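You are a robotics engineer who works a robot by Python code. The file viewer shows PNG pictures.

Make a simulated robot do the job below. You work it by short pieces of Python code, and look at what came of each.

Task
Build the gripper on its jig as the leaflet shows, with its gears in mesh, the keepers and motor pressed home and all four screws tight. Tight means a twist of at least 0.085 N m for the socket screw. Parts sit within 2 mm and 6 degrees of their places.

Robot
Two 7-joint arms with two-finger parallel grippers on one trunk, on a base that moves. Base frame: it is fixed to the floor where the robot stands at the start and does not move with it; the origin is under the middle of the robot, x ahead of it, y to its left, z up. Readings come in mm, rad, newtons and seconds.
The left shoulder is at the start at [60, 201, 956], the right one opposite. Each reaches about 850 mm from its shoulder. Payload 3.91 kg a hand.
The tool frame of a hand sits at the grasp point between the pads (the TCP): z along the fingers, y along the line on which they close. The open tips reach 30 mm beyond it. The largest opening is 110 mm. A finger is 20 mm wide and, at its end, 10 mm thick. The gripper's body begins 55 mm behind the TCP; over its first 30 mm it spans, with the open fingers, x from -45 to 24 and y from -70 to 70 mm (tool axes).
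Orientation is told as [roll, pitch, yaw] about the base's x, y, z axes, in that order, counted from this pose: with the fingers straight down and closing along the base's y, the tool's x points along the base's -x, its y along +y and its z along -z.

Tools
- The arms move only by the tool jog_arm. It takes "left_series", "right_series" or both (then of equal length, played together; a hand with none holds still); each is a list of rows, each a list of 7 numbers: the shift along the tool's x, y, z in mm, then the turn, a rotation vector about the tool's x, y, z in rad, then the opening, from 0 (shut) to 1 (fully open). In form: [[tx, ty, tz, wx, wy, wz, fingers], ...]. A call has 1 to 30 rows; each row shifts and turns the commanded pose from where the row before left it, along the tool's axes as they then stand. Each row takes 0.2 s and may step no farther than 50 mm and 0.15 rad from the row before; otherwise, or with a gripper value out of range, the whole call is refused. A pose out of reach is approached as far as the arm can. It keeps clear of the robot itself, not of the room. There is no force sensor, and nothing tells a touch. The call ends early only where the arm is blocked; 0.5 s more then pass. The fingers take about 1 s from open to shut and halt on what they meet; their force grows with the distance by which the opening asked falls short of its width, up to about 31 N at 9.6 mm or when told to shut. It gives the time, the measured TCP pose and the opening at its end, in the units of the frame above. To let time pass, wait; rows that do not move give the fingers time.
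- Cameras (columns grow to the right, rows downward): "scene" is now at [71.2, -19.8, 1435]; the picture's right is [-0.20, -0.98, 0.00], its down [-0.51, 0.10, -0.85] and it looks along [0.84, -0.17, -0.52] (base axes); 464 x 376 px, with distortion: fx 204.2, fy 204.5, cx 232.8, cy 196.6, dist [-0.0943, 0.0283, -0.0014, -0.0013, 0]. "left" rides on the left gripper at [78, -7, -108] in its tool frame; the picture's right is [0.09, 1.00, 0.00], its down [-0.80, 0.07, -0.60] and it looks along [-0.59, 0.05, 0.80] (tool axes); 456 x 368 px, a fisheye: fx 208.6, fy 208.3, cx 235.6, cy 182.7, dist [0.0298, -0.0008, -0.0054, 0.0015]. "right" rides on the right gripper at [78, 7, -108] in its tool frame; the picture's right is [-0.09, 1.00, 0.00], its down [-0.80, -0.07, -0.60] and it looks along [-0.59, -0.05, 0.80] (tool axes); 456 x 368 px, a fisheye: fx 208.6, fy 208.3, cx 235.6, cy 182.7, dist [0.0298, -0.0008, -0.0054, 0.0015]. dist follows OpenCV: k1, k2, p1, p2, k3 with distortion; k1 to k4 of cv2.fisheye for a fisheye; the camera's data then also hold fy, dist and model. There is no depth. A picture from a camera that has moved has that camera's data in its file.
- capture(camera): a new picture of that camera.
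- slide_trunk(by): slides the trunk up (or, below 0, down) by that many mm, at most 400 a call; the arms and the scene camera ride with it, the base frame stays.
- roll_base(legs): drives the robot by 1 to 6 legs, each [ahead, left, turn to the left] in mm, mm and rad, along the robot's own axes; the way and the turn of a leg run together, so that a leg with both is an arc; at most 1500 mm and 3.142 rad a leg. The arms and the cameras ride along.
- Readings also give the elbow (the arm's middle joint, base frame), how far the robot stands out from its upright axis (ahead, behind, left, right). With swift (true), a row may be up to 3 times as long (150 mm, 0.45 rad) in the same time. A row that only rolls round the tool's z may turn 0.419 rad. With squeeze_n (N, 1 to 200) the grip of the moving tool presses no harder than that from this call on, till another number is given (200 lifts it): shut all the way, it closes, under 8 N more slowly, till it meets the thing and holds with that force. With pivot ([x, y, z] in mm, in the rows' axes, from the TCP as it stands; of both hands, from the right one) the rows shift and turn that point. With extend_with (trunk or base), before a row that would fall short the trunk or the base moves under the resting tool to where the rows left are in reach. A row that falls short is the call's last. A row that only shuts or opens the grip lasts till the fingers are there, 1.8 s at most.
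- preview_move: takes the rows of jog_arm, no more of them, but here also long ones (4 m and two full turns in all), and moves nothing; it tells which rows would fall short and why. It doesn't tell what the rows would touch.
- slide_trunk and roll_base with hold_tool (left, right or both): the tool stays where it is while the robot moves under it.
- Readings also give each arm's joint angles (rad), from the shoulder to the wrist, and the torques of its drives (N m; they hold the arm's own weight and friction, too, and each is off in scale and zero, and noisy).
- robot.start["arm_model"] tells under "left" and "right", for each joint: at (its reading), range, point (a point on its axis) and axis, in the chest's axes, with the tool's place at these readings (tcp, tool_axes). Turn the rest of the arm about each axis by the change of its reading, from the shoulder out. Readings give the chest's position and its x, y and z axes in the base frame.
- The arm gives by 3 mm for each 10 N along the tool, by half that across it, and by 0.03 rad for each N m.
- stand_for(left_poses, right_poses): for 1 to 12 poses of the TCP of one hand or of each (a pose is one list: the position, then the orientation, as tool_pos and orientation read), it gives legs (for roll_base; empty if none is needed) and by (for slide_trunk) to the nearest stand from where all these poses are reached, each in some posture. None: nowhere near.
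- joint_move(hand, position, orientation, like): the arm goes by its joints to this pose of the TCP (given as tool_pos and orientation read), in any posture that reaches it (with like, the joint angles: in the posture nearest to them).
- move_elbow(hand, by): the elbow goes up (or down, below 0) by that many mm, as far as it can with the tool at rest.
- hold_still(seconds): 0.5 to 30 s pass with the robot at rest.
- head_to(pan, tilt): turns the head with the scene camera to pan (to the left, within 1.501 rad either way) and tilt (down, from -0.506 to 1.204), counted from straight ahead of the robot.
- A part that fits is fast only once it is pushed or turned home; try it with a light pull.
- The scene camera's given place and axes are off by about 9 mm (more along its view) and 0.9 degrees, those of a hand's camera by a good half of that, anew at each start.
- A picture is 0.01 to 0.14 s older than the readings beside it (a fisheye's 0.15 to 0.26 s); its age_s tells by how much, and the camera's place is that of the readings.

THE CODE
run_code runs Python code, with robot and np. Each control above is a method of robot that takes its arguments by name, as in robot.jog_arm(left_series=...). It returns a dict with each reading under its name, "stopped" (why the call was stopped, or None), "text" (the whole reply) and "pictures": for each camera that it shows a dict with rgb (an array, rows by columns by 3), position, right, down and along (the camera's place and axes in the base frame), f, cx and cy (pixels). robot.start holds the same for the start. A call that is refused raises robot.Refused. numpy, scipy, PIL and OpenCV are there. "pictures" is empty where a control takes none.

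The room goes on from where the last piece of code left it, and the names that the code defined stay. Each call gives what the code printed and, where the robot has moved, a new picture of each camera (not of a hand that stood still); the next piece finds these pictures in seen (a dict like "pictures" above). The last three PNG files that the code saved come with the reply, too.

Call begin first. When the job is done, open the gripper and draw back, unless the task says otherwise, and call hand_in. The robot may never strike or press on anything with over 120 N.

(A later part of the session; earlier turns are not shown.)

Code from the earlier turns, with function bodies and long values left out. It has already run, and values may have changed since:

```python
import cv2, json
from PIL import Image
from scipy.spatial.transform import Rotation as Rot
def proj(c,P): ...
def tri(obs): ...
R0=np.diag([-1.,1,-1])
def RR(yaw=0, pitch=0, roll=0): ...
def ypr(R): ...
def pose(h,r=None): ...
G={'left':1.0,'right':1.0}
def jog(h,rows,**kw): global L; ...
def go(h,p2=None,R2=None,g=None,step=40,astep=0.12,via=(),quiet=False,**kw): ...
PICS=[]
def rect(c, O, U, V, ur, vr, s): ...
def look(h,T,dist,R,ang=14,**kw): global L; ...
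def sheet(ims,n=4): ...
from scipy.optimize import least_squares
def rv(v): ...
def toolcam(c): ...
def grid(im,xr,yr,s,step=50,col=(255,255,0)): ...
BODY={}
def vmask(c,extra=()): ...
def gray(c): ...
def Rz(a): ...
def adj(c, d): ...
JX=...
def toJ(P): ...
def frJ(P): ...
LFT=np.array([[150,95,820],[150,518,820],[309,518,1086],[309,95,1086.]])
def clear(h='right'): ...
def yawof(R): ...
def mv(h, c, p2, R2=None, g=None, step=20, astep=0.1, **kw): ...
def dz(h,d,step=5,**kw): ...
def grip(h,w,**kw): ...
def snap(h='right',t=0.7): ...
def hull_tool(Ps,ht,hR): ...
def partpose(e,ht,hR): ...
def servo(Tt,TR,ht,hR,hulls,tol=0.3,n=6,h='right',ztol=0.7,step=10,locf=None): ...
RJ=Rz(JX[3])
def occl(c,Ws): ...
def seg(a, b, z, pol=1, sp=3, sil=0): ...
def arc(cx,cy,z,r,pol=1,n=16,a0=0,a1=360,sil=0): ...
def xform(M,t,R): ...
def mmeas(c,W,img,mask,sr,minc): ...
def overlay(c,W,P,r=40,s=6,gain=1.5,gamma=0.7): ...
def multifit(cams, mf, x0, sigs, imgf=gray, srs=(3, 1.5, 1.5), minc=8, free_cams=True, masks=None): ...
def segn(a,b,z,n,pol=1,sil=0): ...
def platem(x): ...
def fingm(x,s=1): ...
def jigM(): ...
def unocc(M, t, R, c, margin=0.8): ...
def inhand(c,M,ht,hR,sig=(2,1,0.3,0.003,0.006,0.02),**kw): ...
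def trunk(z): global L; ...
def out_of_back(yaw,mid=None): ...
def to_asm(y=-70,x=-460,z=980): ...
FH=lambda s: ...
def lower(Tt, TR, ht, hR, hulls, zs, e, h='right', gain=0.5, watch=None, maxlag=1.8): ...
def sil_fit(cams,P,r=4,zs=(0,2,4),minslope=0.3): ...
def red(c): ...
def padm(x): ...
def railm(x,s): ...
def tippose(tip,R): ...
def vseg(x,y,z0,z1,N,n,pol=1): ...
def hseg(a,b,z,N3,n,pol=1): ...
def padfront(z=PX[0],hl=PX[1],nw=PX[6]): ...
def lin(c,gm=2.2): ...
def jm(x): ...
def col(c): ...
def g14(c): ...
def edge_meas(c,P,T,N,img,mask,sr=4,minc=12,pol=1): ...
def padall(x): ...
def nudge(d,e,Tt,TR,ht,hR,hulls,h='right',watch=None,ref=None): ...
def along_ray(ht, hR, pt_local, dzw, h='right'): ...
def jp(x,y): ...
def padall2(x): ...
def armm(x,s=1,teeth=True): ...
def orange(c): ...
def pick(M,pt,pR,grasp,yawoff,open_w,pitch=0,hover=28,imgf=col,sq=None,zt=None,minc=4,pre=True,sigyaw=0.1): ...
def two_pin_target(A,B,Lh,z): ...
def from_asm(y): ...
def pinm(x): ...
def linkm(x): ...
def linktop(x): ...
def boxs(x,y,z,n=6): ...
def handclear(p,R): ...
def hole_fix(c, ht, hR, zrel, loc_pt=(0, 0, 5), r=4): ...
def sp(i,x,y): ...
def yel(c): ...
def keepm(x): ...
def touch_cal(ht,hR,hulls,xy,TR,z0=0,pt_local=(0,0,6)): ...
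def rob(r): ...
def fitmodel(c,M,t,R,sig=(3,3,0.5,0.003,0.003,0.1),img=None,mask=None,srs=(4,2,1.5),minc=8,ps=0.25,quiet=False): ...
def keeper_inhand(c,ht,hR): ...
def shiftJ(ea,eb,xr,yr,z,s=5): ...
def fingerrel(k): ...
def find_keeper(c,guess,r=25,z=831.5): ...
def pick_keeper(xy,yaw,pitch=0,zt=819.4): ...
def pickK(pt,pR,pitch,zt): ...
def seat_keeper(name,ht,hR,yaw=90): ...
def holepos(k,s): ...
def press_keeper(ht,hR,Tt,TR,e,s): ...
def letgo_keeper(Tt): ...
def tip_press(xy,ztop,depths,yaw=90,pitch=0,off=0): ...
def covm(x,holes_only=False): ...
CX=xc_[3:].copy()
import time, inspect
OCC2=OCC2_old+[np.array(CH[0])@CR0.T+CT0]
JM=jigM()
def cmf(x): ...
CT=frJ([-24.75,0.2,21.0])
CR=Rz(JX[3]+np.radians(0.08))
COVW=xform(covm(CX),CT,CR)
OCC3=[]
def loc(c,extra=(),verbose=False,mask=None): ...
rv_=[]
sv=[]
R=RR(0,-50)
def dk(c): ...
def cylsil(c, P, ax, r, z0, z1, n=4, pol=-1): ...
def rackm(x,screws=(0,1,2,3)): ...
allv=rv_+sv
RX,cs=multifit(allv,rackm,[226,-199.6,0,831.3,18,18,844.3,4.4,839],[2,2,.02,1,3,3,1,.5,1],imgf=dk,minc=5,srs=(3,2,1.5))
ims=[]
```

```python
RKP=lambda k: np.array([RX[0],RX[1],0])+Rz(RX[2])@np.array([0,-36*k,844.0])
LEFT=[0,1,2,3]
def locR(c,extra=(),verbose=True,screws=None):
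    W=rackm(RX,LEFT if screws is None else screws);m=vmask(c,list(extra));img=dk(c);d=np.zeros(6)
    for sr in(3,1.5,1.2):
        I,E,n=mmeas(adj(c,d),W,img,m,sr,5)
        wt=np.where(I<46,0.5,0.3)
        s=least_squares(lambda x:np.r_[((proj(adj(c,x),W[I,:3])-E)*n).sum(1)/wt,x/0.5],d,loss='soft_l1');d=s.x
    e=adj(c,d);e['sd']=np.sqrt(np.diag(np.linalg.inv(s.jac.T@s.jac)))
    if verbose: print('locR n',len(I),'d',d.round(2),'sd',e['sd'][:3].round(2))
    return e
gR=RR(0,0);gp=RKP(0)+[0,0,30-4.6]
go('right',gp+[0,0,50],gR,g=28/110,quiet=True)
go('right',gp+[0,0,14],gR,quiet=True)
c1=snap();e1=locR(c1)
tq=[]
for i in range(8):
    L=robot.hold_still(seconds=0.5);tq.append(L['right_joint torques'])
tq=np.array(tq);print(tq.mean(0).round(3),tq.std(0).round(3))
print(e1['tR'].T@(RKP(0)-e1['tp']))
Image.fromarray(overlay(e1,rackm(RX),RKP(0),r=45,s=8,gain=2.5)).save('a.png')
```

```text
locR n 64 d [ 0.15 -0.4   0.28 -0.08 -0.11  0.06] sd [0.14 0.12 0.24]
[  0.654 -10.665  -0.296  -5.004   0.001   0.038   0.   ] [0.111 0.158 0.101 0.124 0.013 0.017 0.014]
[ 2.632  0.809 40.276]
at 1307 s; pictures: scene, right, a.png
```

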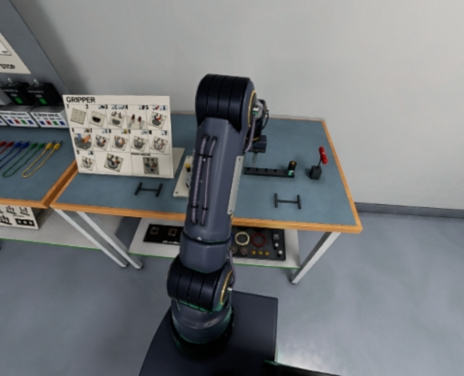

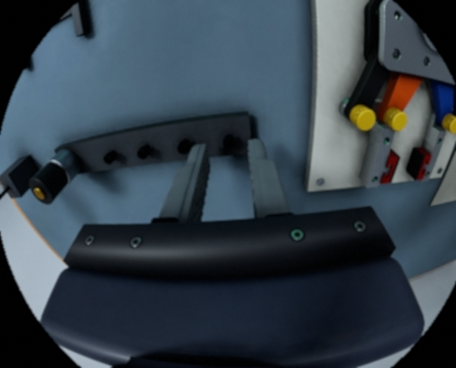

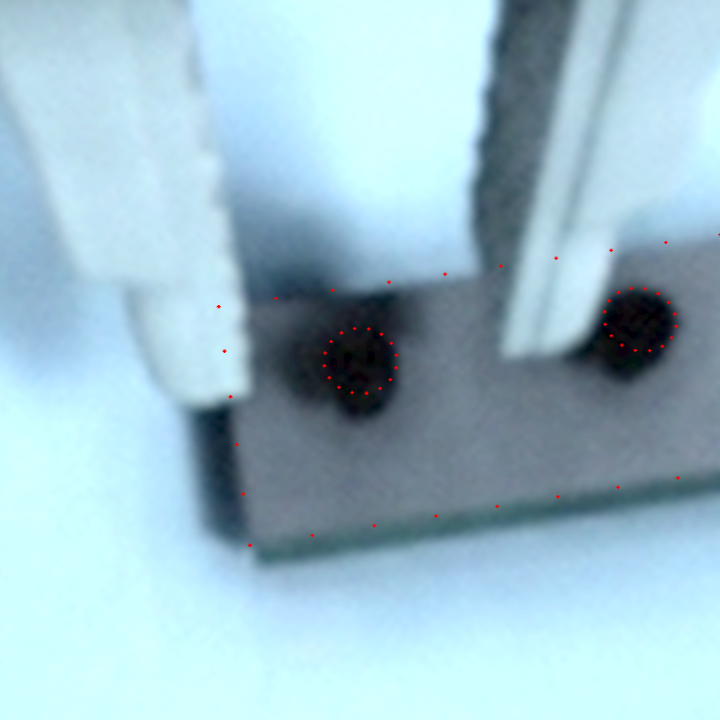

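```python
def pick_screw(k,first=False):
    global LEFT
    gR=RR(0,0);gp=RKP(k)-gR@np.array([0,0.3,25.2])
    if not first:
        go('right',gp+[0,0,60],gR,g=28/110,quiet=True)
        go('right',gp+[0,0,14],gR,quiet=True)
    c1=snap();e1=locR(c1);print(' screw in tool',(e1['tR'].T@(RKP(k)-e1['tp'])).round(2))
    I,_,_=mmeas(e1,rackm(RX,[k])[46:],dk(e1),vmask(e1),1.2,5);assert len(I)>=4,'screw not seen'
    for i in range(4):
        mv('right',e1,gp,gR,step=5);c2=snap();e1=locR(c2);ht=e1['tR'].T@(RKP(k)-e1['tp']);ea=np.degrees(Rot.from_matrix(e1['tR']@gR.T).as_rotvec())
        print(' screw in tool',ht.round(2),ea.round(2))
        if abs(ht[0])<0.45 and abs(ht[1]-0.3)<0.45 and abs(ht[2]-25.2)<0.7: break
    hR=e1['tR'].T
    grip('right',0);cg=snap()
    LEFT=[j for j in LEFT if j!=k]
    eg=locR(cg);print(' after grip',(eg['tR'].T@(RKP(k)-eg['tp'])).round(2))
    dz('right',6,step=2);dz('right',24,step=4);cb=snap()
    return ht,hR,e1,eg,cb
ht,hR,e1,eg,cb=pick_screw(0,True)
def gam(im,g=2,p=0.7): return (np.clip(im/255.*g,0,1)**p*255).astype(np.uint8)
Image.fromarray(np.hstack([cv2.resize(gam(v['rgb'][110:190,195:275]),None,fx=6,fy=6,interpolation=cv2.INTER_CUBIC) for v in(e1,eg,cb)])).save('a.png')
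```

```text
locR n 64 d [ 0.25 -0.43  0.23 -0.05 -0.09  0.1 ] sd [0.15 0.13 0.25]
 screw in tool [ 2.72  0.89 40.22]
locR n 50 d [ 0.28  0.38 -0.11  0.28 -0.12 -0.13] sd [0.17 0.16 0.24]
 screw in tool [-0.2   0.08 24.93] [ 0.11  0.03 -0.04]
width 8.6
locR n 51 d [ 0.01  0.14  0.1   0.13 -0.09 -0.06] sd [0.16 0.18 0.28]
 after grip [-0.37 -0.02 25.1 ]
at 1315 s; pictures: scene, right, a.png
```

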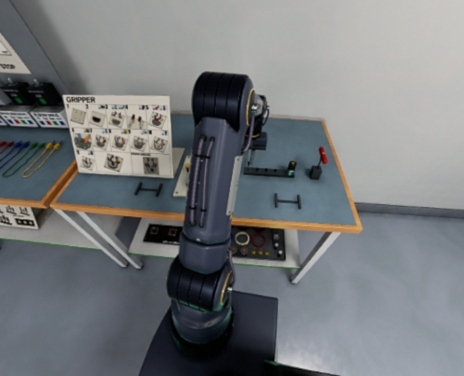

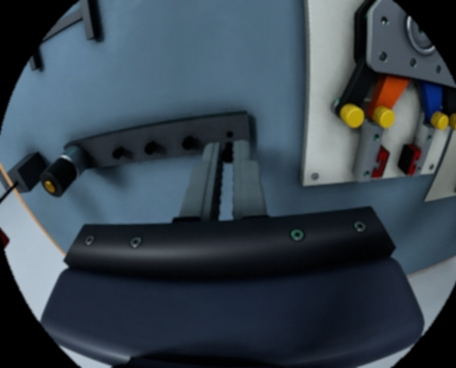

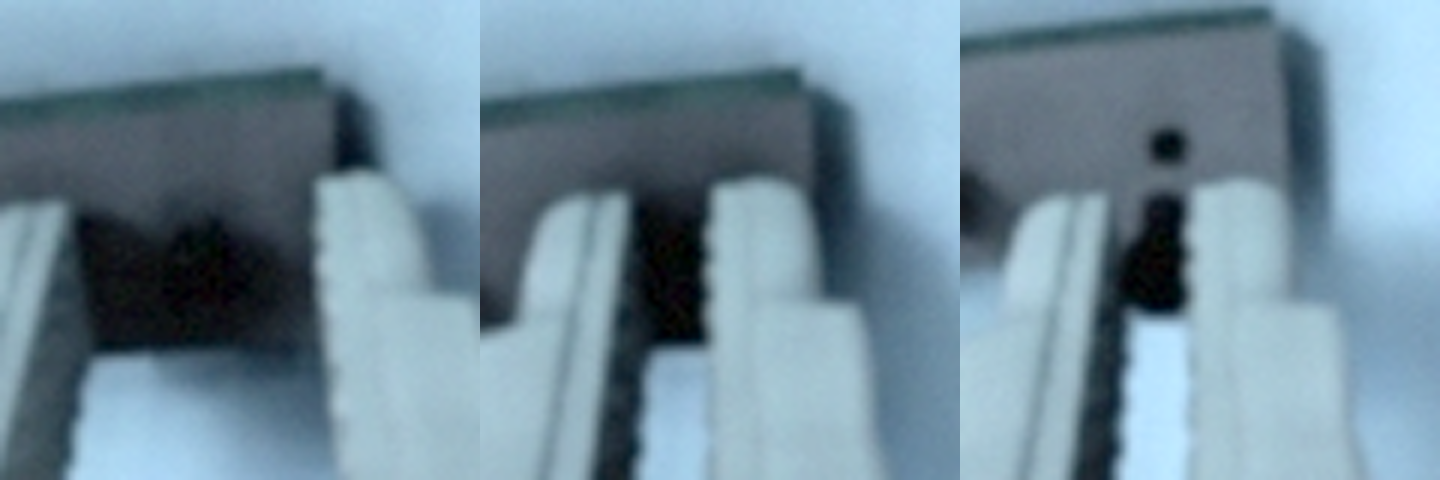

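```python
htS=np.array([-0.3,0.15,25.05])
go('right',frJ([40,-85,125]),RR(0,0),quiet=True,via=[(pose('right')[0]+[0,0,45],None)])
cw=snap()
def scm(L_=16,hr=4.3):
    return np.concatenate([arc(0,0,0,hr,-1,24),arc(0,0,-5,hr,-1,24),arc(0,0,-5-L_,2.5,-1,16)])
def showtool(c,W,P,r=14,s=20,gain=1.3,gamma=0.7):
    tc=toolcam(c);im=cv2.resize(gam(c['rgb'],gain,gamma),None,fx=1,fy=1);uv=proj(tc,P)[0];x0,y0=int(uv[0])-r,int(uv[1])-r
    im=cv2.resize(im[y0:y0+2*r,x0:x0+2*r],None,fx=s,fy=s,interpolation=cv2.INTER_CUBIC);im2=im.copy()
    for q in (proj(tc,W[:,:3])-[x0,y0]+0.5)*s-0.5: cv2.circle(im2,tuple(np.round(q*16).astype(int).tolist()),24,(255,0,0),-1,cv2.LINE_AA,4)
    return np.hstack([im,im2])
Image.fromarray(showtool(cw,xform(scm(),htS,hR),htS+[0,0,8],r=18)).save('a.png')
```

```text
at 1317 s; pictures: scene, right, a.png
```

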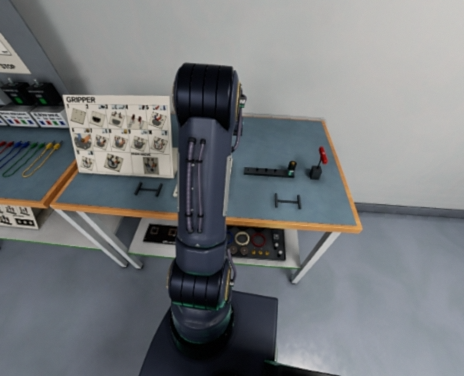

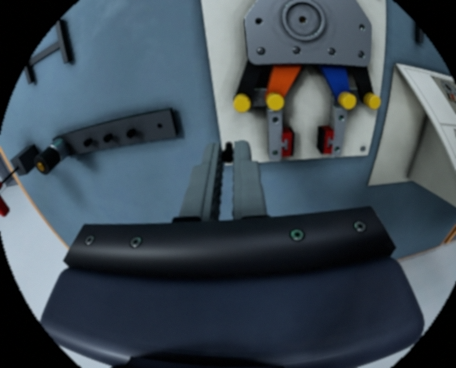

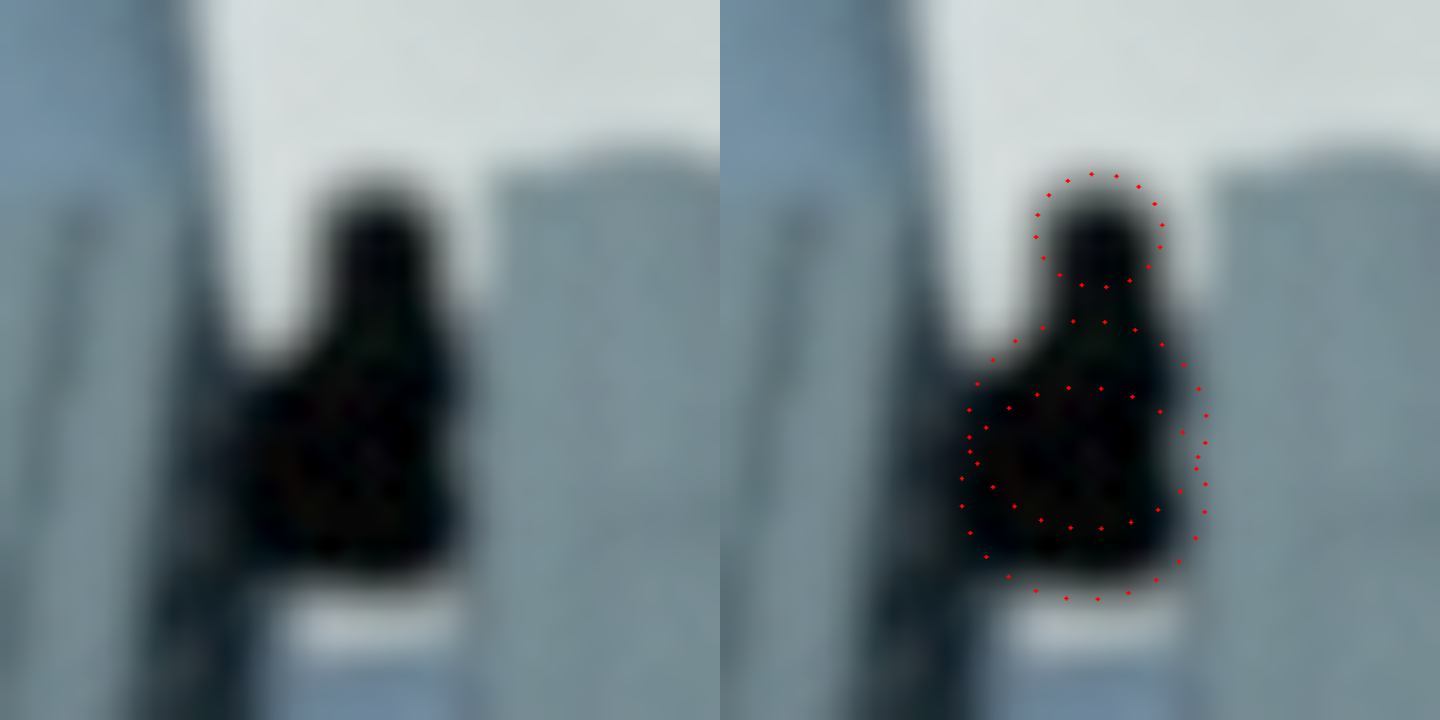

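```python
print(robot.start['arm_model']['right'].keys() if isinstance(robot.start['arm_model']['right'],dict) else '')
am=robot.start['arm_model']['right']
try: print([j['range'] for j in am['joints']])
except Exception as ex: print(am)
hRS=R0.T@np.eye(3)   # screw axis along the fingers
hRS=hR.copy()
SH=[scm()[:,:3]]
HOLES=[np.array(v) for v in [(-52.95,-50.1),(-82.95,-28.1),(-83.05,27.95),(-53.05,49.95)]]
def scrT(i): return frJ([*HOLES[i],42.0])
TRs=Rz(np.radians(160))
Tt=scrT(0);R2=TRs@hRS.T;p2=Tt-R2@htS
go('right',p2+[0,0,45],RR(80,0),quiet=True);go('right',p2+[0,0,25],R2,quiet=True);clear()
e=servo(Tt+[0,0,9],TRs,htS,hRS,SH,tol=0.25)
Image.fromarray(showtool(e,np.r_[xform(scm(),htS,hRS)[:,:3],(COVW[:108,:3]-e['tp'])@e['tR']],htS+[0,0,8],r=30,s=12)).save('a.png')
```

```text
dict_keys(['at', 'range', 'point', 'axis', 'slides', 'tcp', 'tool_axes'])
{'at': [-0.28885, 0.21363, 0.10542, 1.53851, -0.34505, 1.53188, 0.43127], 'range': [[-2.25147, 2.25147], [-1.46608, 2.05949], [-2.56563, 2.56563], [0.03491, 2.6529], [-2.86234, 2.86234], [-2.00713, 2.00713], [-3.00197, 3.00197]], 'point': [[58.7, -146.3, -150.9], [58.4, -201.5, 0.3], [78.9, -229.7, 95.5], [126.6, -295.6, 317.7], [217.2, -253.9, 314.1], [409.8, -165.2, 306.3], [410.0, -165.2, 236.3]], 'axis': [[0.0016, 0.343, -0.9394], [-0.2854, 0.9004, 0.3283], [0.2016, -0.2784, 0.9391], [-0.3824, 0.8603, 0.3372], [0.9078, 0.4179, -0.0367], [-0.4182, 0.9084, -0.0008], [0.0023, 0.0002, -1.0]], 'slides': [False, False, False, False, False, False, False], 'tcp': [410.3, -165.2, 101.3], 'tool_axes': [[-1.0, -0.0001, -0.0023], [-0.0001, 1.0, 0.0002], [0.0023, 0.0002, -1.0]]}
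sh [-258. -115.  981.] el [-135. -125. 1295.] wr [ 126.  -81. 1130.] leaflet dist upper/fore/hand [491, 252, 193] q [1.457, 0.023, 0.106, 1.766, -0.098, 1.014, -2.621] chest z 980.6
 err [-1.42  0.47 16.8 ] deg [-0.41  0.16 -0.11] sd [0.14 0.12 0.14]
 err [-0.16  0.13  0.53] deg [ 0.04  0.18 -0.12] sd [0.13 0.1  0.13]
at 1325 s; pictures: scene, right, a.png
```

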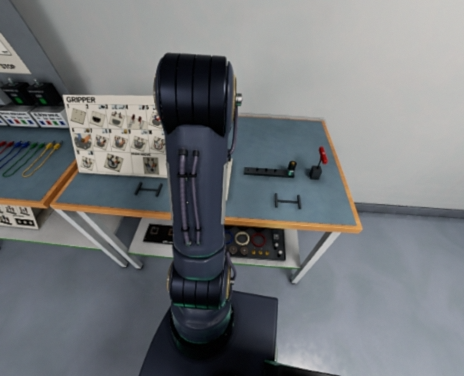

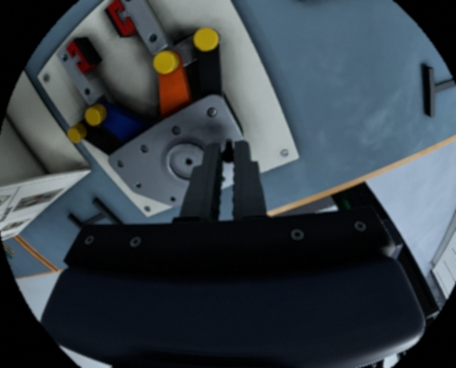

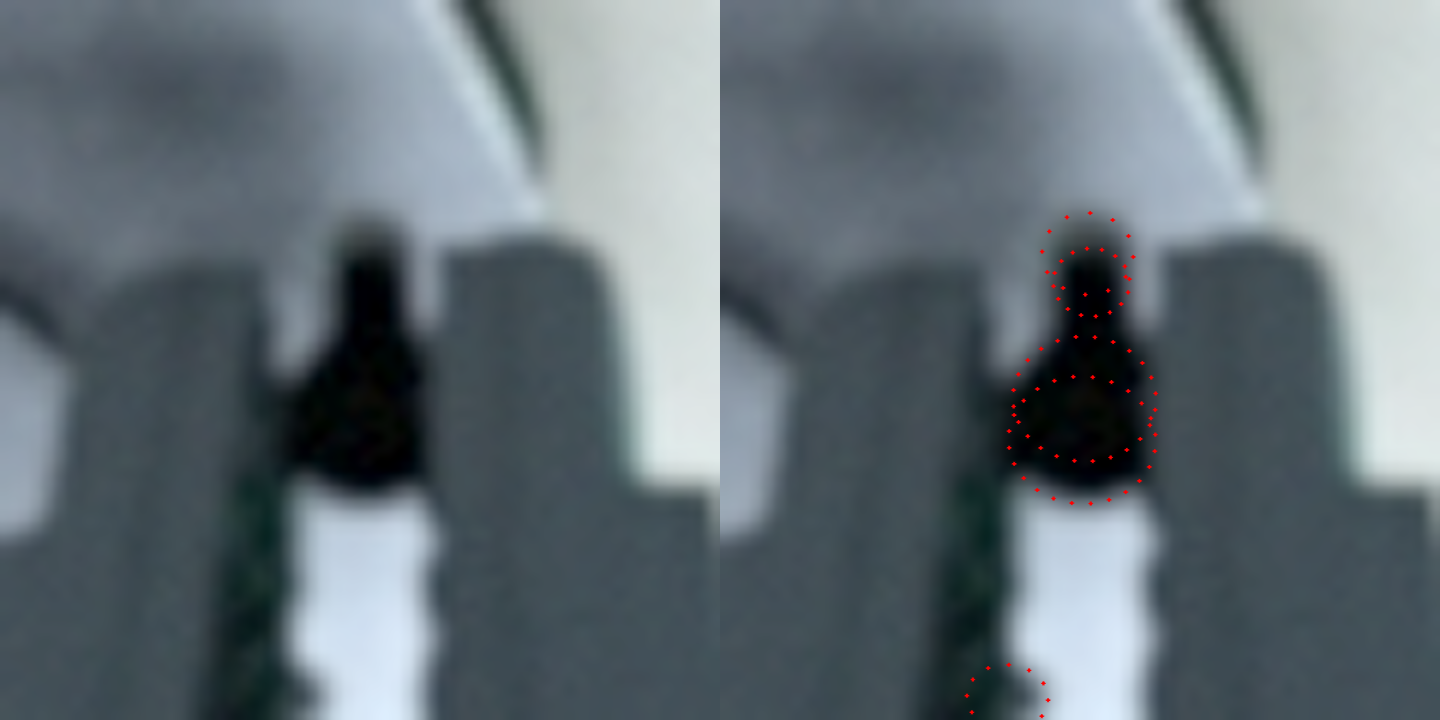

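```python
e=lower(Tt,TRs,htS,hRS,SH,[7,5.5,4,2.5,1,-0.5,-2],e,maxlag=1.6)
Image.fromarray(showtool(e,np.r_[xform(scm(),htS,hRS)[:,:3],(COVW[:108,:3]-e['tp'])@e['tR']],htS+[0,0,8],r=30,s=12)).save('a.png')
```

```text
cmd z 7.0 err [0.15 0.42 6.88] deg [ 0.08  0.18 -0.15]  w 8.6
 cmd z 5.5 err [-0.24 -0.16  5.27] deg [ 0.06  0.18 -0.13]  w 8.6
 cmd z 4.0 err [0.27 0.34 3.6 ] deg [ 0.06  0.16 -0.14]  w 8.6
 cmd z 2.5 err [-0.06 -0.26  1.92] deg [ 0.08  0.17 -0.14]  w 8.6
 cmd z 1.0 err [-0.47  0.17  0.27] deg [ 0.08  0.18 -0.15]  w 8.6
 cmd z -0.5 err [ 0.24 -0.32 -1.28] deg [ 0.05  0.19 -0.14]  w 8.6
 cmd z -2.0 err [-0.22  0.11 -1.98] deg [ 0.05  0.19 -0.14]  w 8.6
at 1334 s; pictures: scene, right, a.png
```

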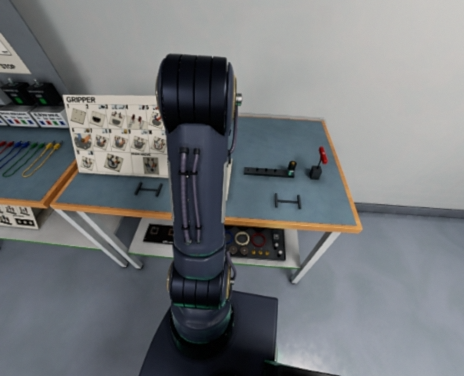

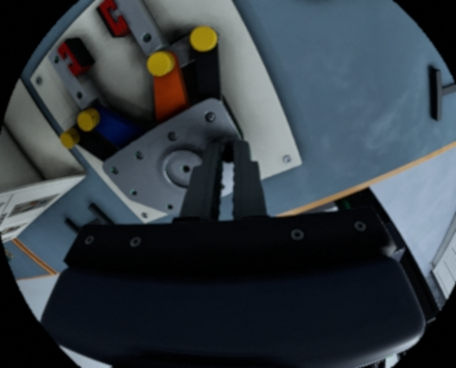

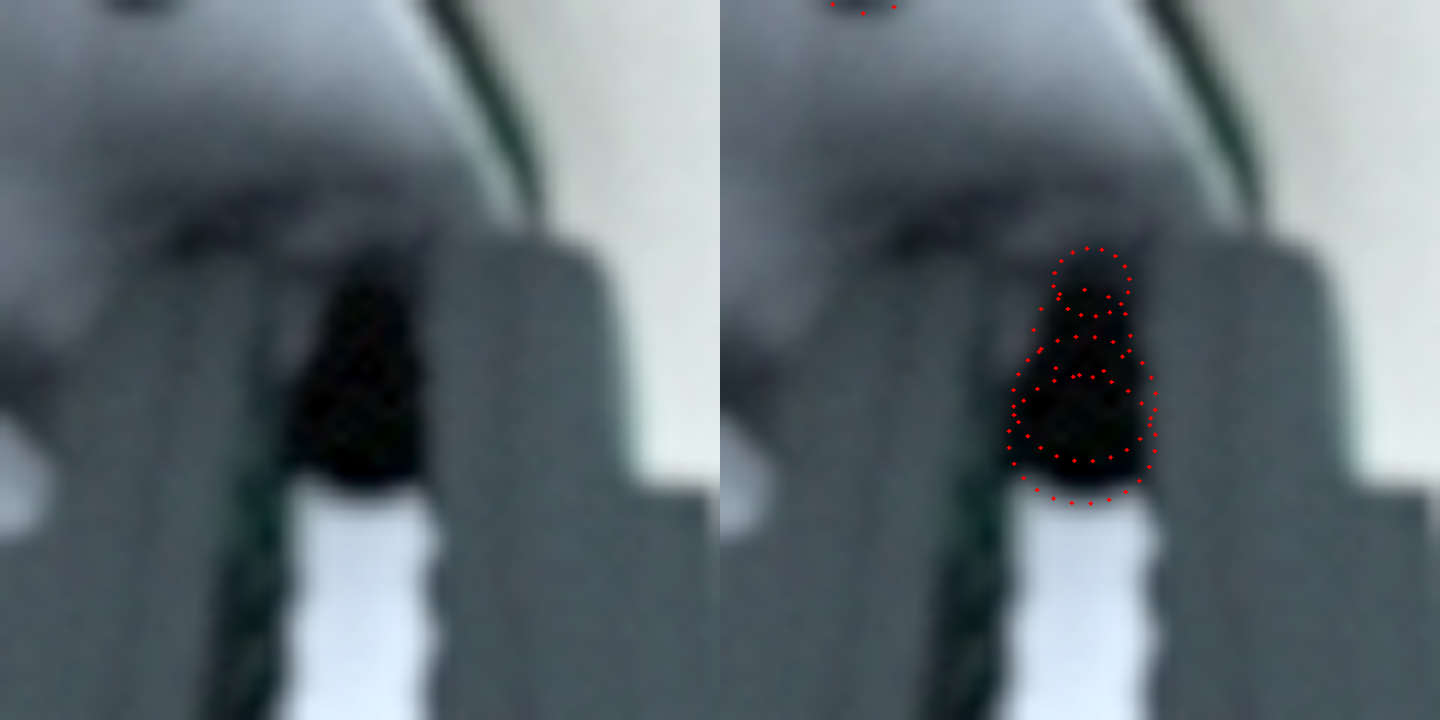

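```python
def push_until(e,Tt,TR,ht,hR,hulls,zmin,step=1.2,lag=1.5,h='right'):
    z0=partpose(e,ht,hR)[0][2]-Tt[2];zc=z0
    while zc>zmin:
        t,R=partpose(e,ht,hR);d=np.r_[-(t-Tt)[:2]*0.3,-step];zc-=step
        jog(h,[[*(e['tR'].T@d).tolist(),0,0,0,G[h]]]);c=snap(h);e=loc(c,hull_tool(hulls,ht,hR));t,R=partpose(e,ht,hR)
        print(' cmd %.1f'%zc,'err',(t-Tt).round(2),'tq',L[h+'_joint torques'])
        if t[2]-Tt[2]-zc>lag: print(' LAGS');break
    e['lag']=t[2]-Tt[2]-zc
    return e
e=push_until(e,Tt,TRs,htS,hRS,SH,-10)
Image.fromarray(showtool(e,np.r_[xform(scm(),htS,hRS)[:,:3],(COVW[:108,:3]-e['tp'])@e['tR']],htS+[0,0,8],r=30,s=12)).save('a.png')
```

```text
cmd -3.2 err [ 0.43 -0.13 -3.57] tq [0.18, -7.93, 0.02, -4.53, -0.11, 0.02, -0.02]
 cmd -4.4 err [-0.03  0.21 -4.91] tq [0.64, -8.07, -0.53, -4.5, -0.38, 0.15, -0.04]
 cmd -5.6 err [ 0.03  0.2  -4.89] tq [0.67, -7.55, -0.61, -4.63, -0.46, -0.18, 0.0]
 cmd -6.8 err [ 0.02  0.2  -4.92] tq [0.72, -6.38, -1.0, -3.11, -0.4, 0.0, 0.0]
 LAGS
at 1339 s; pictures: scene, right, a.png
```

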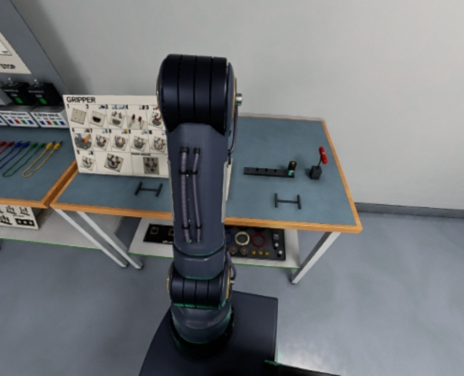

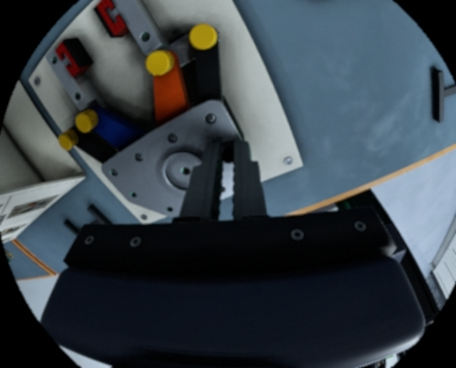

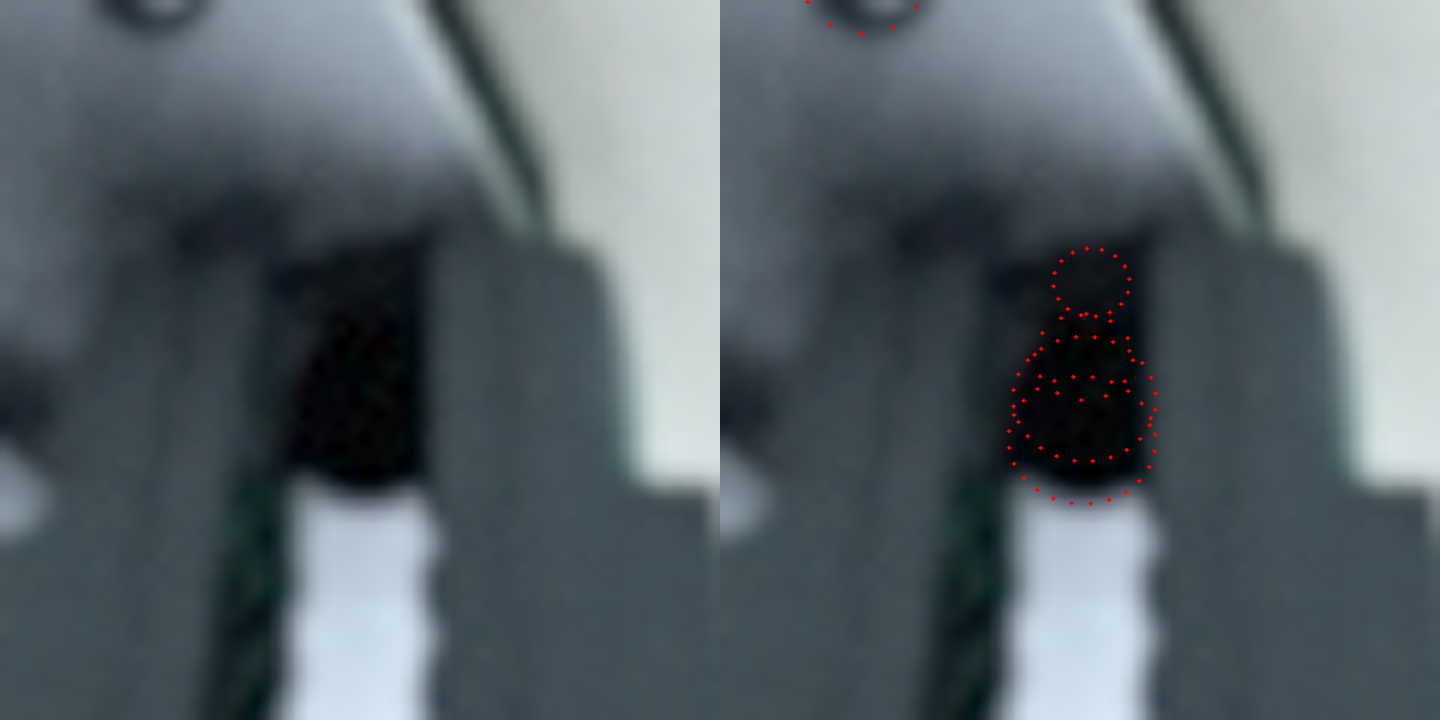

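```python
def tq7(n=3):
    global L
    v=[]
    for i in range(n):
        L=robot.hold_still(seconds=0.5);v.append(L['right_joint torques'][6])
    return np.mean(v)
def turn_step(e,ang,Tt,ht,hR,hulls,dzz=0,gain=0.5,h='right',rate=0.15,ntq=1):
    n=max(1,int(np.ceil(abs(ang)/rate)));t,R=partpose(e,ht,hR)
    d=np.r_[-(t-Tt)[:2]*gain,-dzz];rows=[];Rk=e['tR']
    for i in range(n):
        rows.append([*(Rk.T@d/n).tolist(),0,0,ang/n,G[h]]);Rk=Rk@rv([0,0,ang/n])
    jog(h,rows,pivot=[float(ht[0]),float(ht[1]),float(ht[2])]);t0=L[h+'_joint torques'][6]
    c=snap(h);t1=L[h+'_joint torques'][6];e=loc(c,hull_tool(hulls,ht,hR));t,R=partpose(e,ht,hR)
    print(' yaw %.1f'%ypr(e['tR'])[0],'err',(t-Tt).round(2),'tilt',np.degrees(e['tR'][:2,2]).round(2),'j7 %.2f'%L[h+'_joint angles'][6],'tq',t0,L[h+'_joint torques'],'w',L[h+'_width'])
    return e
for i in range(3):
    e=turn_step(e,0.75,Tt,htS,hRS,SH)
```

```text
yaw 116.9 err [ 0.12  0.53 -5.25] tilt [-0.06  0.08] j7 -1.89 tq 0.03 [0.32, -7.02, -0.61, -3.76, -0.26, 0.08, 0.02] w 8.6
 yaw 74.0 err [ 0.27  0.25 -5.51] tilt [-0.18  0.37] j7 -1.15 tq 0.02 [0.52, -7.15, -0.65, -3.63, -0.35, 0.12, 0.04] w 8.6
 yaw 31.0 err [ 0.62 -0.03 -5.3 ] tilt [ 0.06 -0.03] j7 -0.39 tq 0.03 [0.53, -6.87, -1.09, -3.77, -0.38, 0.05, 0.02] w 8.6
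at 1345 s; pictures: scene, right
```

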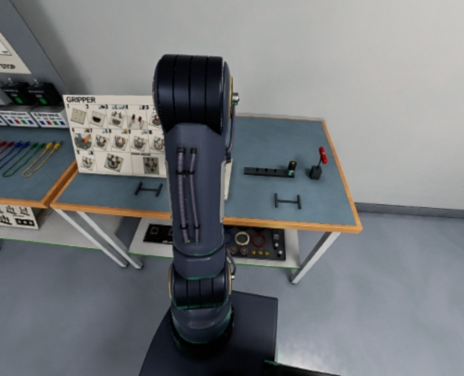

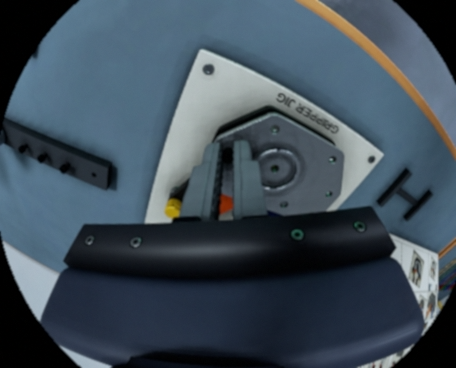

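```python
for i in range(4):
    e=turn_step(e,0.75,Tt,htS,hRS,SH,dzz=0.1)
for d in (1.5,1.2,1.2,-1.2,-1.0):
    e=nudge([0,0,d],e,Tt,TRs,htS,hRS,SH);print(L['right_joint torques'])
```

```text
yaw -12.0 err [ 0.45 -0.03 -5.48] tilt [ 0.09 -0.13] j7 0.35 tq -0.01 [0.67, -6.56, -1.13, -3.66, -0.42, 0.09, 0.03] w 8.6
 yaw -54.7 err [ 0.1  -0.2  -5.57] tilt [ 0.04 -0.11] j7 1.09 tq 0.05 [0.68, -6.76, -0.98, -3.49, -0.39, 0.06, 0.02] w 8.6
 yaw -97.6 err [-0.14 -0.12 -5.61] tilt [-0.2   0.25] j7 1.83 tq 0.03 [0.4, -6.3, -0.77, -3.83, -0.26, 0.05, 0.03] w 8.6
 yaw -140.9 err [-0.08  0.05 -5.75] tilt [-0.04 -0.15] j7 2.58 tq 0.01 [0.26, -6.49, -0.96, -3.37, -0.31, 0.18, 0.02] w 8.6
 nudge [0, 0, 1.5] err [-0.15  0.06 -5.76] deg [-0.03  0.23 59.27] 
[0.25, -7.16, -0.62, -4.34, -0.34, 0.27, 0.01]
 nudge [0, 0, 1.2] err [-0.13  0.08 -5.66] deg [-0.05  0.29 59.28] 
[0.45, -8.28, -0.76, -5.02, -0.35, 0.19, 0.03]
 nudge [0, 0, 1.2] err [-0.11  0.11 -5.05] deg [-0.06  0.26 59.32] 
[0.55, -8.42, -1.07, -5.11, -0.38, 0.19, 0.01]
 nudge [0, 0, -1.2] err [-0.13  0.08 -5.43] deg [ 0.02  0.24 59.29] 
[0.26, -7.63, -0.46, -4.62, -0.3, 0.19, 0.04]
 nudge [0, 0, -1.0] err [-0.19  0.08 -5.72] deg [ 0.07  0.23 59.3 ] 
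[0.32, -7.31, -0.6, -4.25, -0.34, 0.24, -0.01]
at 1358 s; pictures: scene, right
```

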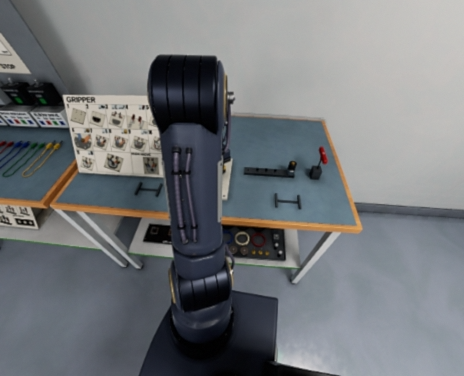

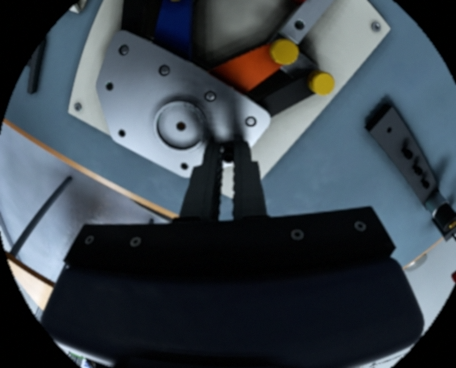

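```python
grip('right',16)
dz('right',40)
go('right',frJ([-40,-40,150]),RR(0,0),quiet=True,g=1.0)
c=snap();e=loc(c,verbose=True)
t,R=fitmodel(e,covm(CX),CT,CR,img=g14(e),minc=3,sig=(2,2,.3,.003,.003,.03));print(toJ(t).round(2),round(yawof(R)-np.degrees(JX[3]),2))
print(LFT)
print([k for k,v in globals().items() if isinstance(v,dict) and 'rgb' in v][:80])
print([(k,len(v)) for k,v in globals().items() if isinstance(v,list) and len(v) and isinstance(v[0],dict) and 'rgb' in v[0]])
import glob;print(glob.glob('*.png'))
```

```text
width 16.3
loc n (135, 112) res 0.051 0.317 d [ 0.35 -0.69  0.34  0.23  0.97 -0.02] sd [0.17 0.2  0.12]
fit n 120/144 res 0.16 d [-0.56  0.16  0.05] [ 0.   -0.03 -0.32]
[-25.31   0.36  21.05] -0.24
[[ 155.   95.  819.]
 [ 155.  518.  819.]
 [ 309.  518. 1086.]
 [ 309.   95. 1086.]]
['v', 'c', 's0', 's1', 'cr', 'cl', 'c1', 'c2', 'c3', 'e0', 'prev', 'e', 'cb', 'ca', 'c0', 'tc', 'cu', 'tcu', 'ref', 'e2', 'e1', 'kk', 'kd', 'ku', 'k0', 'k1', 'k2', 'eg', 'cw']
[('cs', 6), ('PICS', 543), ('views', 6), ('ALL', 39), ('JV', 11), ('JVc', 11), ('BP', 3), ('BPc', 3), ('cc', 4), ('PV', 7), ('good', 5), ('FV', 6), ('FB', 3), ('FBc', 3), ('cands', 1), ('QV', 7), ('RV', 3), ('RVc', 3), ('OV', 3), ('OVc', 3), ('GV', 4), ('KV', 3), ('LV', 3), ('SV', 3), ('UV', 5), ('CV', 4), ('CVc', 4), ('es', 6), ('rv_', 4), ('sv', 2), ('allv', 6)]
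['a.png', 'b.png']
at 1368 s; pictures: scene, right
```

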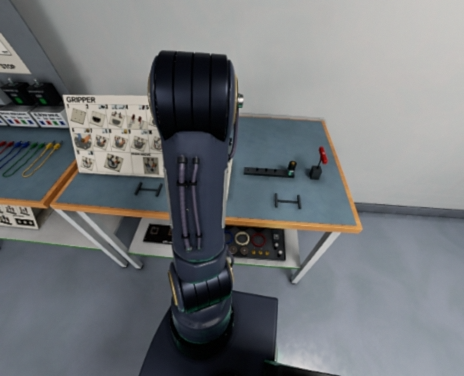

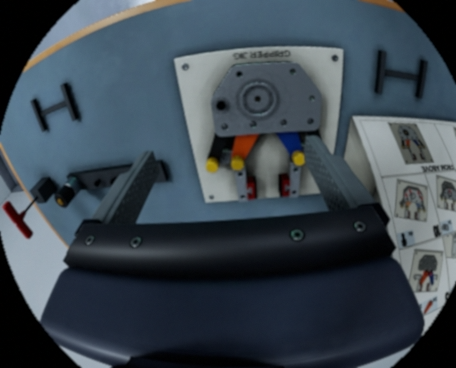

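```python
u=(LFT[0]-LFT[1]);u/=np.linalg.norm(u);v_=(LFT[3]-LFT[0]);v_/=np.linalg.norm(v_);nrm=np.cross(u,v_)
def bestviews(P,k=3):
    sc=[]
    for i,c in enumerate(PICS):
        d=P-c['position'];D=np.linalg.norm(d);uv=proj(c,P)[0]
        if not(20<uv[0]<c['rgb'].shape[1]-20 and 20<uv[1]<c['rgb'].shape[0]-20): continue
        if d@c['along']<0: continue
        if c['name']!='scene' and BODY[c['name']][int(uv[1]),int(uv[0])]==0: continue
        sc.append((D/max(1e-3,-(d/D)@nrm)**0.7,i))
    return sorted(sc)[:k]
ims=[]
for a,b in((150,60),(50,60)):
    P=LFT[1]+u*a+v_*b
    bv=bestviews(P);print(bv)
    ims.append(gam(rect(PICS[bv[0][1]],P,u,v_,(-130,130),(-65,65),5),1.2,0.8))
Image.fromarray(np.vstack(ims)).save('a.png')
```

```text
[(np.float64(184.73651760896516), 12), (np.float64(210.16280117424571), 13), (np.float64(269.80726041478977), 23)]
[(np.float64(178.15171788820004), 13), (np.float64(260.58363579816876), 12), (np.float64(320.09901415927783), 23)]
at 1368 s; pictures: a.png
```

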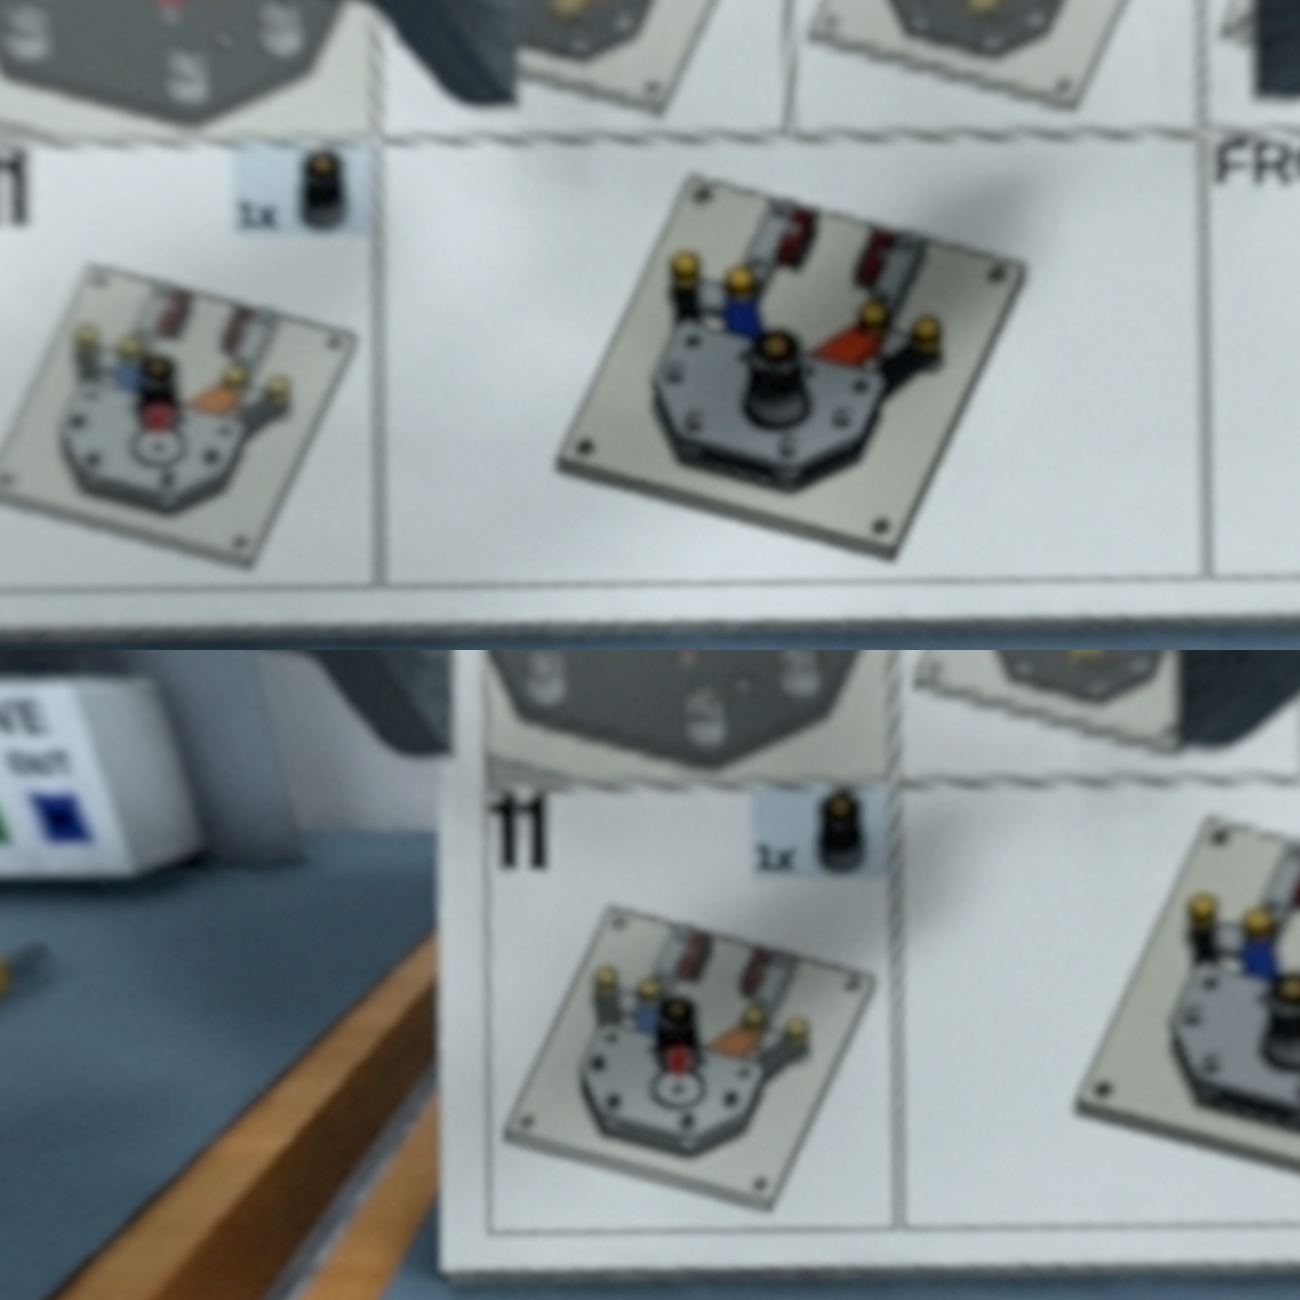

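```python
ims=[]
for a,b in((375,160),(360,60)):
    P=LFT[1]+u*a+v_*b
    bv=bestviews(P,2);print(bv)
    for _,i in bv: ims.append(gam(rect(PICS[i],P,u,v_,(-60,60),(-60,60),6),1.2,0.8))
Image.fromarray(sheet(ims,2)).save('a.png')
```

```text
[(np.float64(187.60288641116998), 10), (np.float64(214.46952214575384), 9)]
[(np.float64(182.73911902473006), 11), (np.float64(230.68683809469877), 216)]
at 1368 s; pictures: a.png
```

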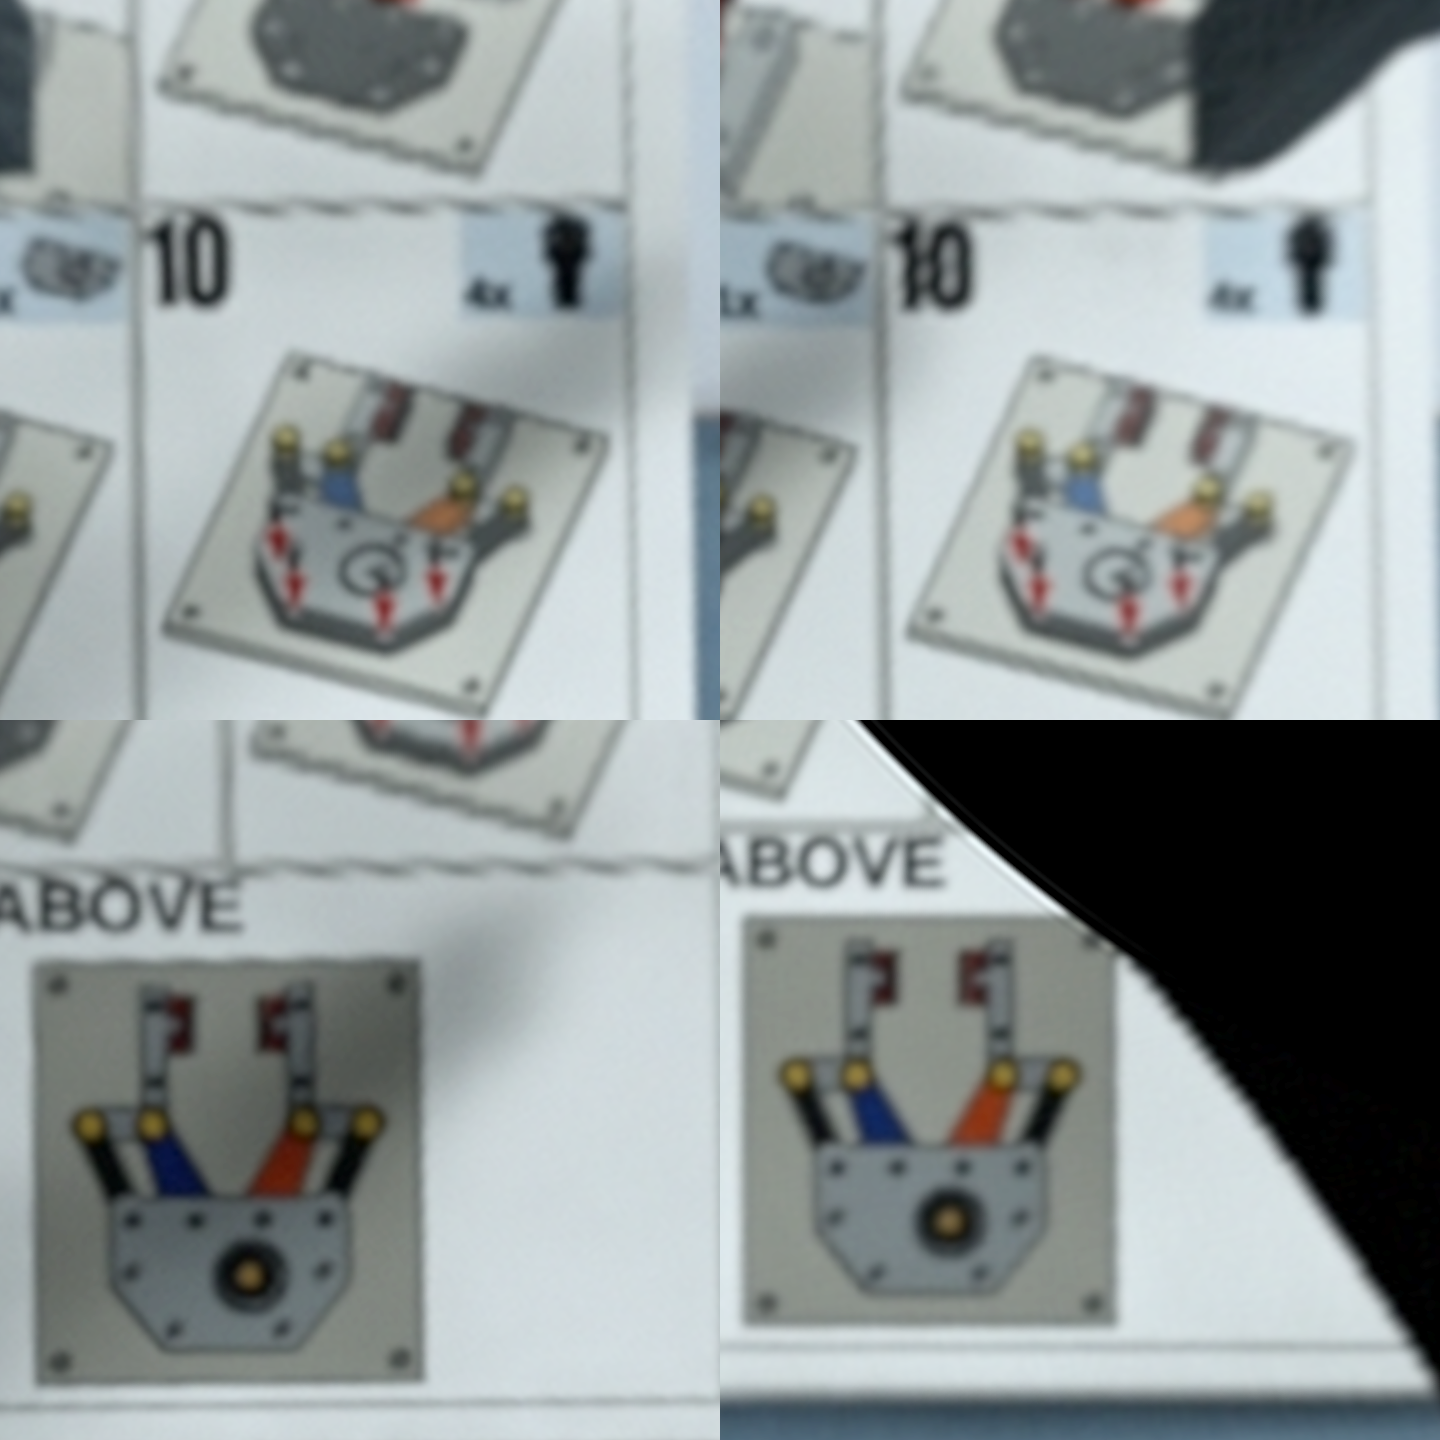

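```python
def refit_cover(yaws=(90,0,-90),extra=()):
    global CT,CR,COVW
    vs=[]
    for yaw in yaws:
        R=RR(yaw,0);p=frJ([-45,0,135])+Rz(np.radians(yaw))@np.array([-5,-12,0])
        go('right',p,R,quiet=True,g=1.0);vs.append(snap())
    Ms=[];CM_=covm(CX);d=np.zeros(3+6*len(vs))
    def cw(x): return xform(CM_,CT+[x[0],x[1],0],Rz(x[2]/100)@CR)
    m1=[vmask(c,occl(c,OCC2+OCC3)) for c in vs];m2=[vmask(c,occl(c,OCC3)) for c in vs]
    for it in range(3):
        W=cw(d);cs=[adj(c,d[3+6*i:9+6*i]) for i,c in enumerate(vs)]
        A=[mmeas(c,JM,gray(c),m,4 if it==0 else 1.5,20) for c,m in zip(cs,m1)];B=[mmeas(c,W,g14(c),m,2.5 if it<2 else 1.2,4) for c,m in zip(cs,m2)]
        def f(x):
            W=cw(x);o=[x[3:]/0.5]
            for i,c in enumerate(vs):
                ca=adj(c,x[3+6*i:9+6*i])
                o+=[((proj(ca,JM[A[i][0],:3])-A[i][1])*A[i][2]).sum(1)/.25,((proj(ca,W[B[i][0],:3])-B[i][1])*B[i][2]).sum(1)/.5]
            return np.concatenate(o)
        d=least_squares(f,d,loss='soft_l1').x
    CT=CT+[d[0],d[1],0];CR=Rz(d[2]/100)@CR;COVW=xform(CM_,CT,CR)
    print('cover',toJ(CT).round(2),round(yawof(CR)-np.degrees(JX[3]),2),'holes',[toJ(CT+CR@np.array([a,b,0]))[:2].round(2).tolist() for a,b in CHL])
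    return [adj(c,d[3+6*i:9+6*i]) for i,c in enumerate(vs)]
CHL=[(CX[6],-50),(CX[7],-28),(CX[7],28),(CX[6],50)]
POSTS=[np.array(v) for v in [(-53.2,-50.4),(-83.2,-28.3),(-83.3,27.8),(-53.3,49.7)]]
def scrhull(i,ztop=37.5): return np.r_[arc(*POSTS[i],27,5.5,1,12)[:,:3],arc(*POSTS[i],ztop,5.5,1,12)[:,:3]]@RJ.T+frJ([0,0,0])
OCC3=[scrhull(0)]
vs=refit_cover()
go('right',frJ([0,-100,150]),RR(0,0),quiet=True)
ht,hR,e1,eg,cb=pick_screw(1)
```

```text
cover [-25.29   0.36  21.  ] -0.29 holes [[-53.51, -49.5], [-83.35, -27.35], [-83.07, 28.65], [-53.01, 50.5]]
locR n 49 d [ 0.45  0.27  0.7   0.2  -0.11 -0.37] sd [0.16 0.14 0.29]
 screw in tool [-0.63  0.92 40.81]
locR n 43 d [-0.31  0.39 -0.29  0.13 -0.01 -0.24] sd [0.15 0.16 0.26]
 screw in tool [ 0.28 -0.85 25.12] [ 0.23 -0.22  0.14]
locR n 48 d [ 0.23 -0.08  0.06  0.04 -0.07 -0.19] sd [0.13 0.14 0.21]
 screw in tool [ 0.18  0.59 25.14] [-0.29 -0.27  0.15]
width 8.5
locR n 47 d [ 0.14 -0.07  0.17  0.17 -0.09 -0.25] sd [0.14 0.14 0.23]
 after grip [-0.08  0.3  25.42]
at 1395 s; pictures: scene, right
```

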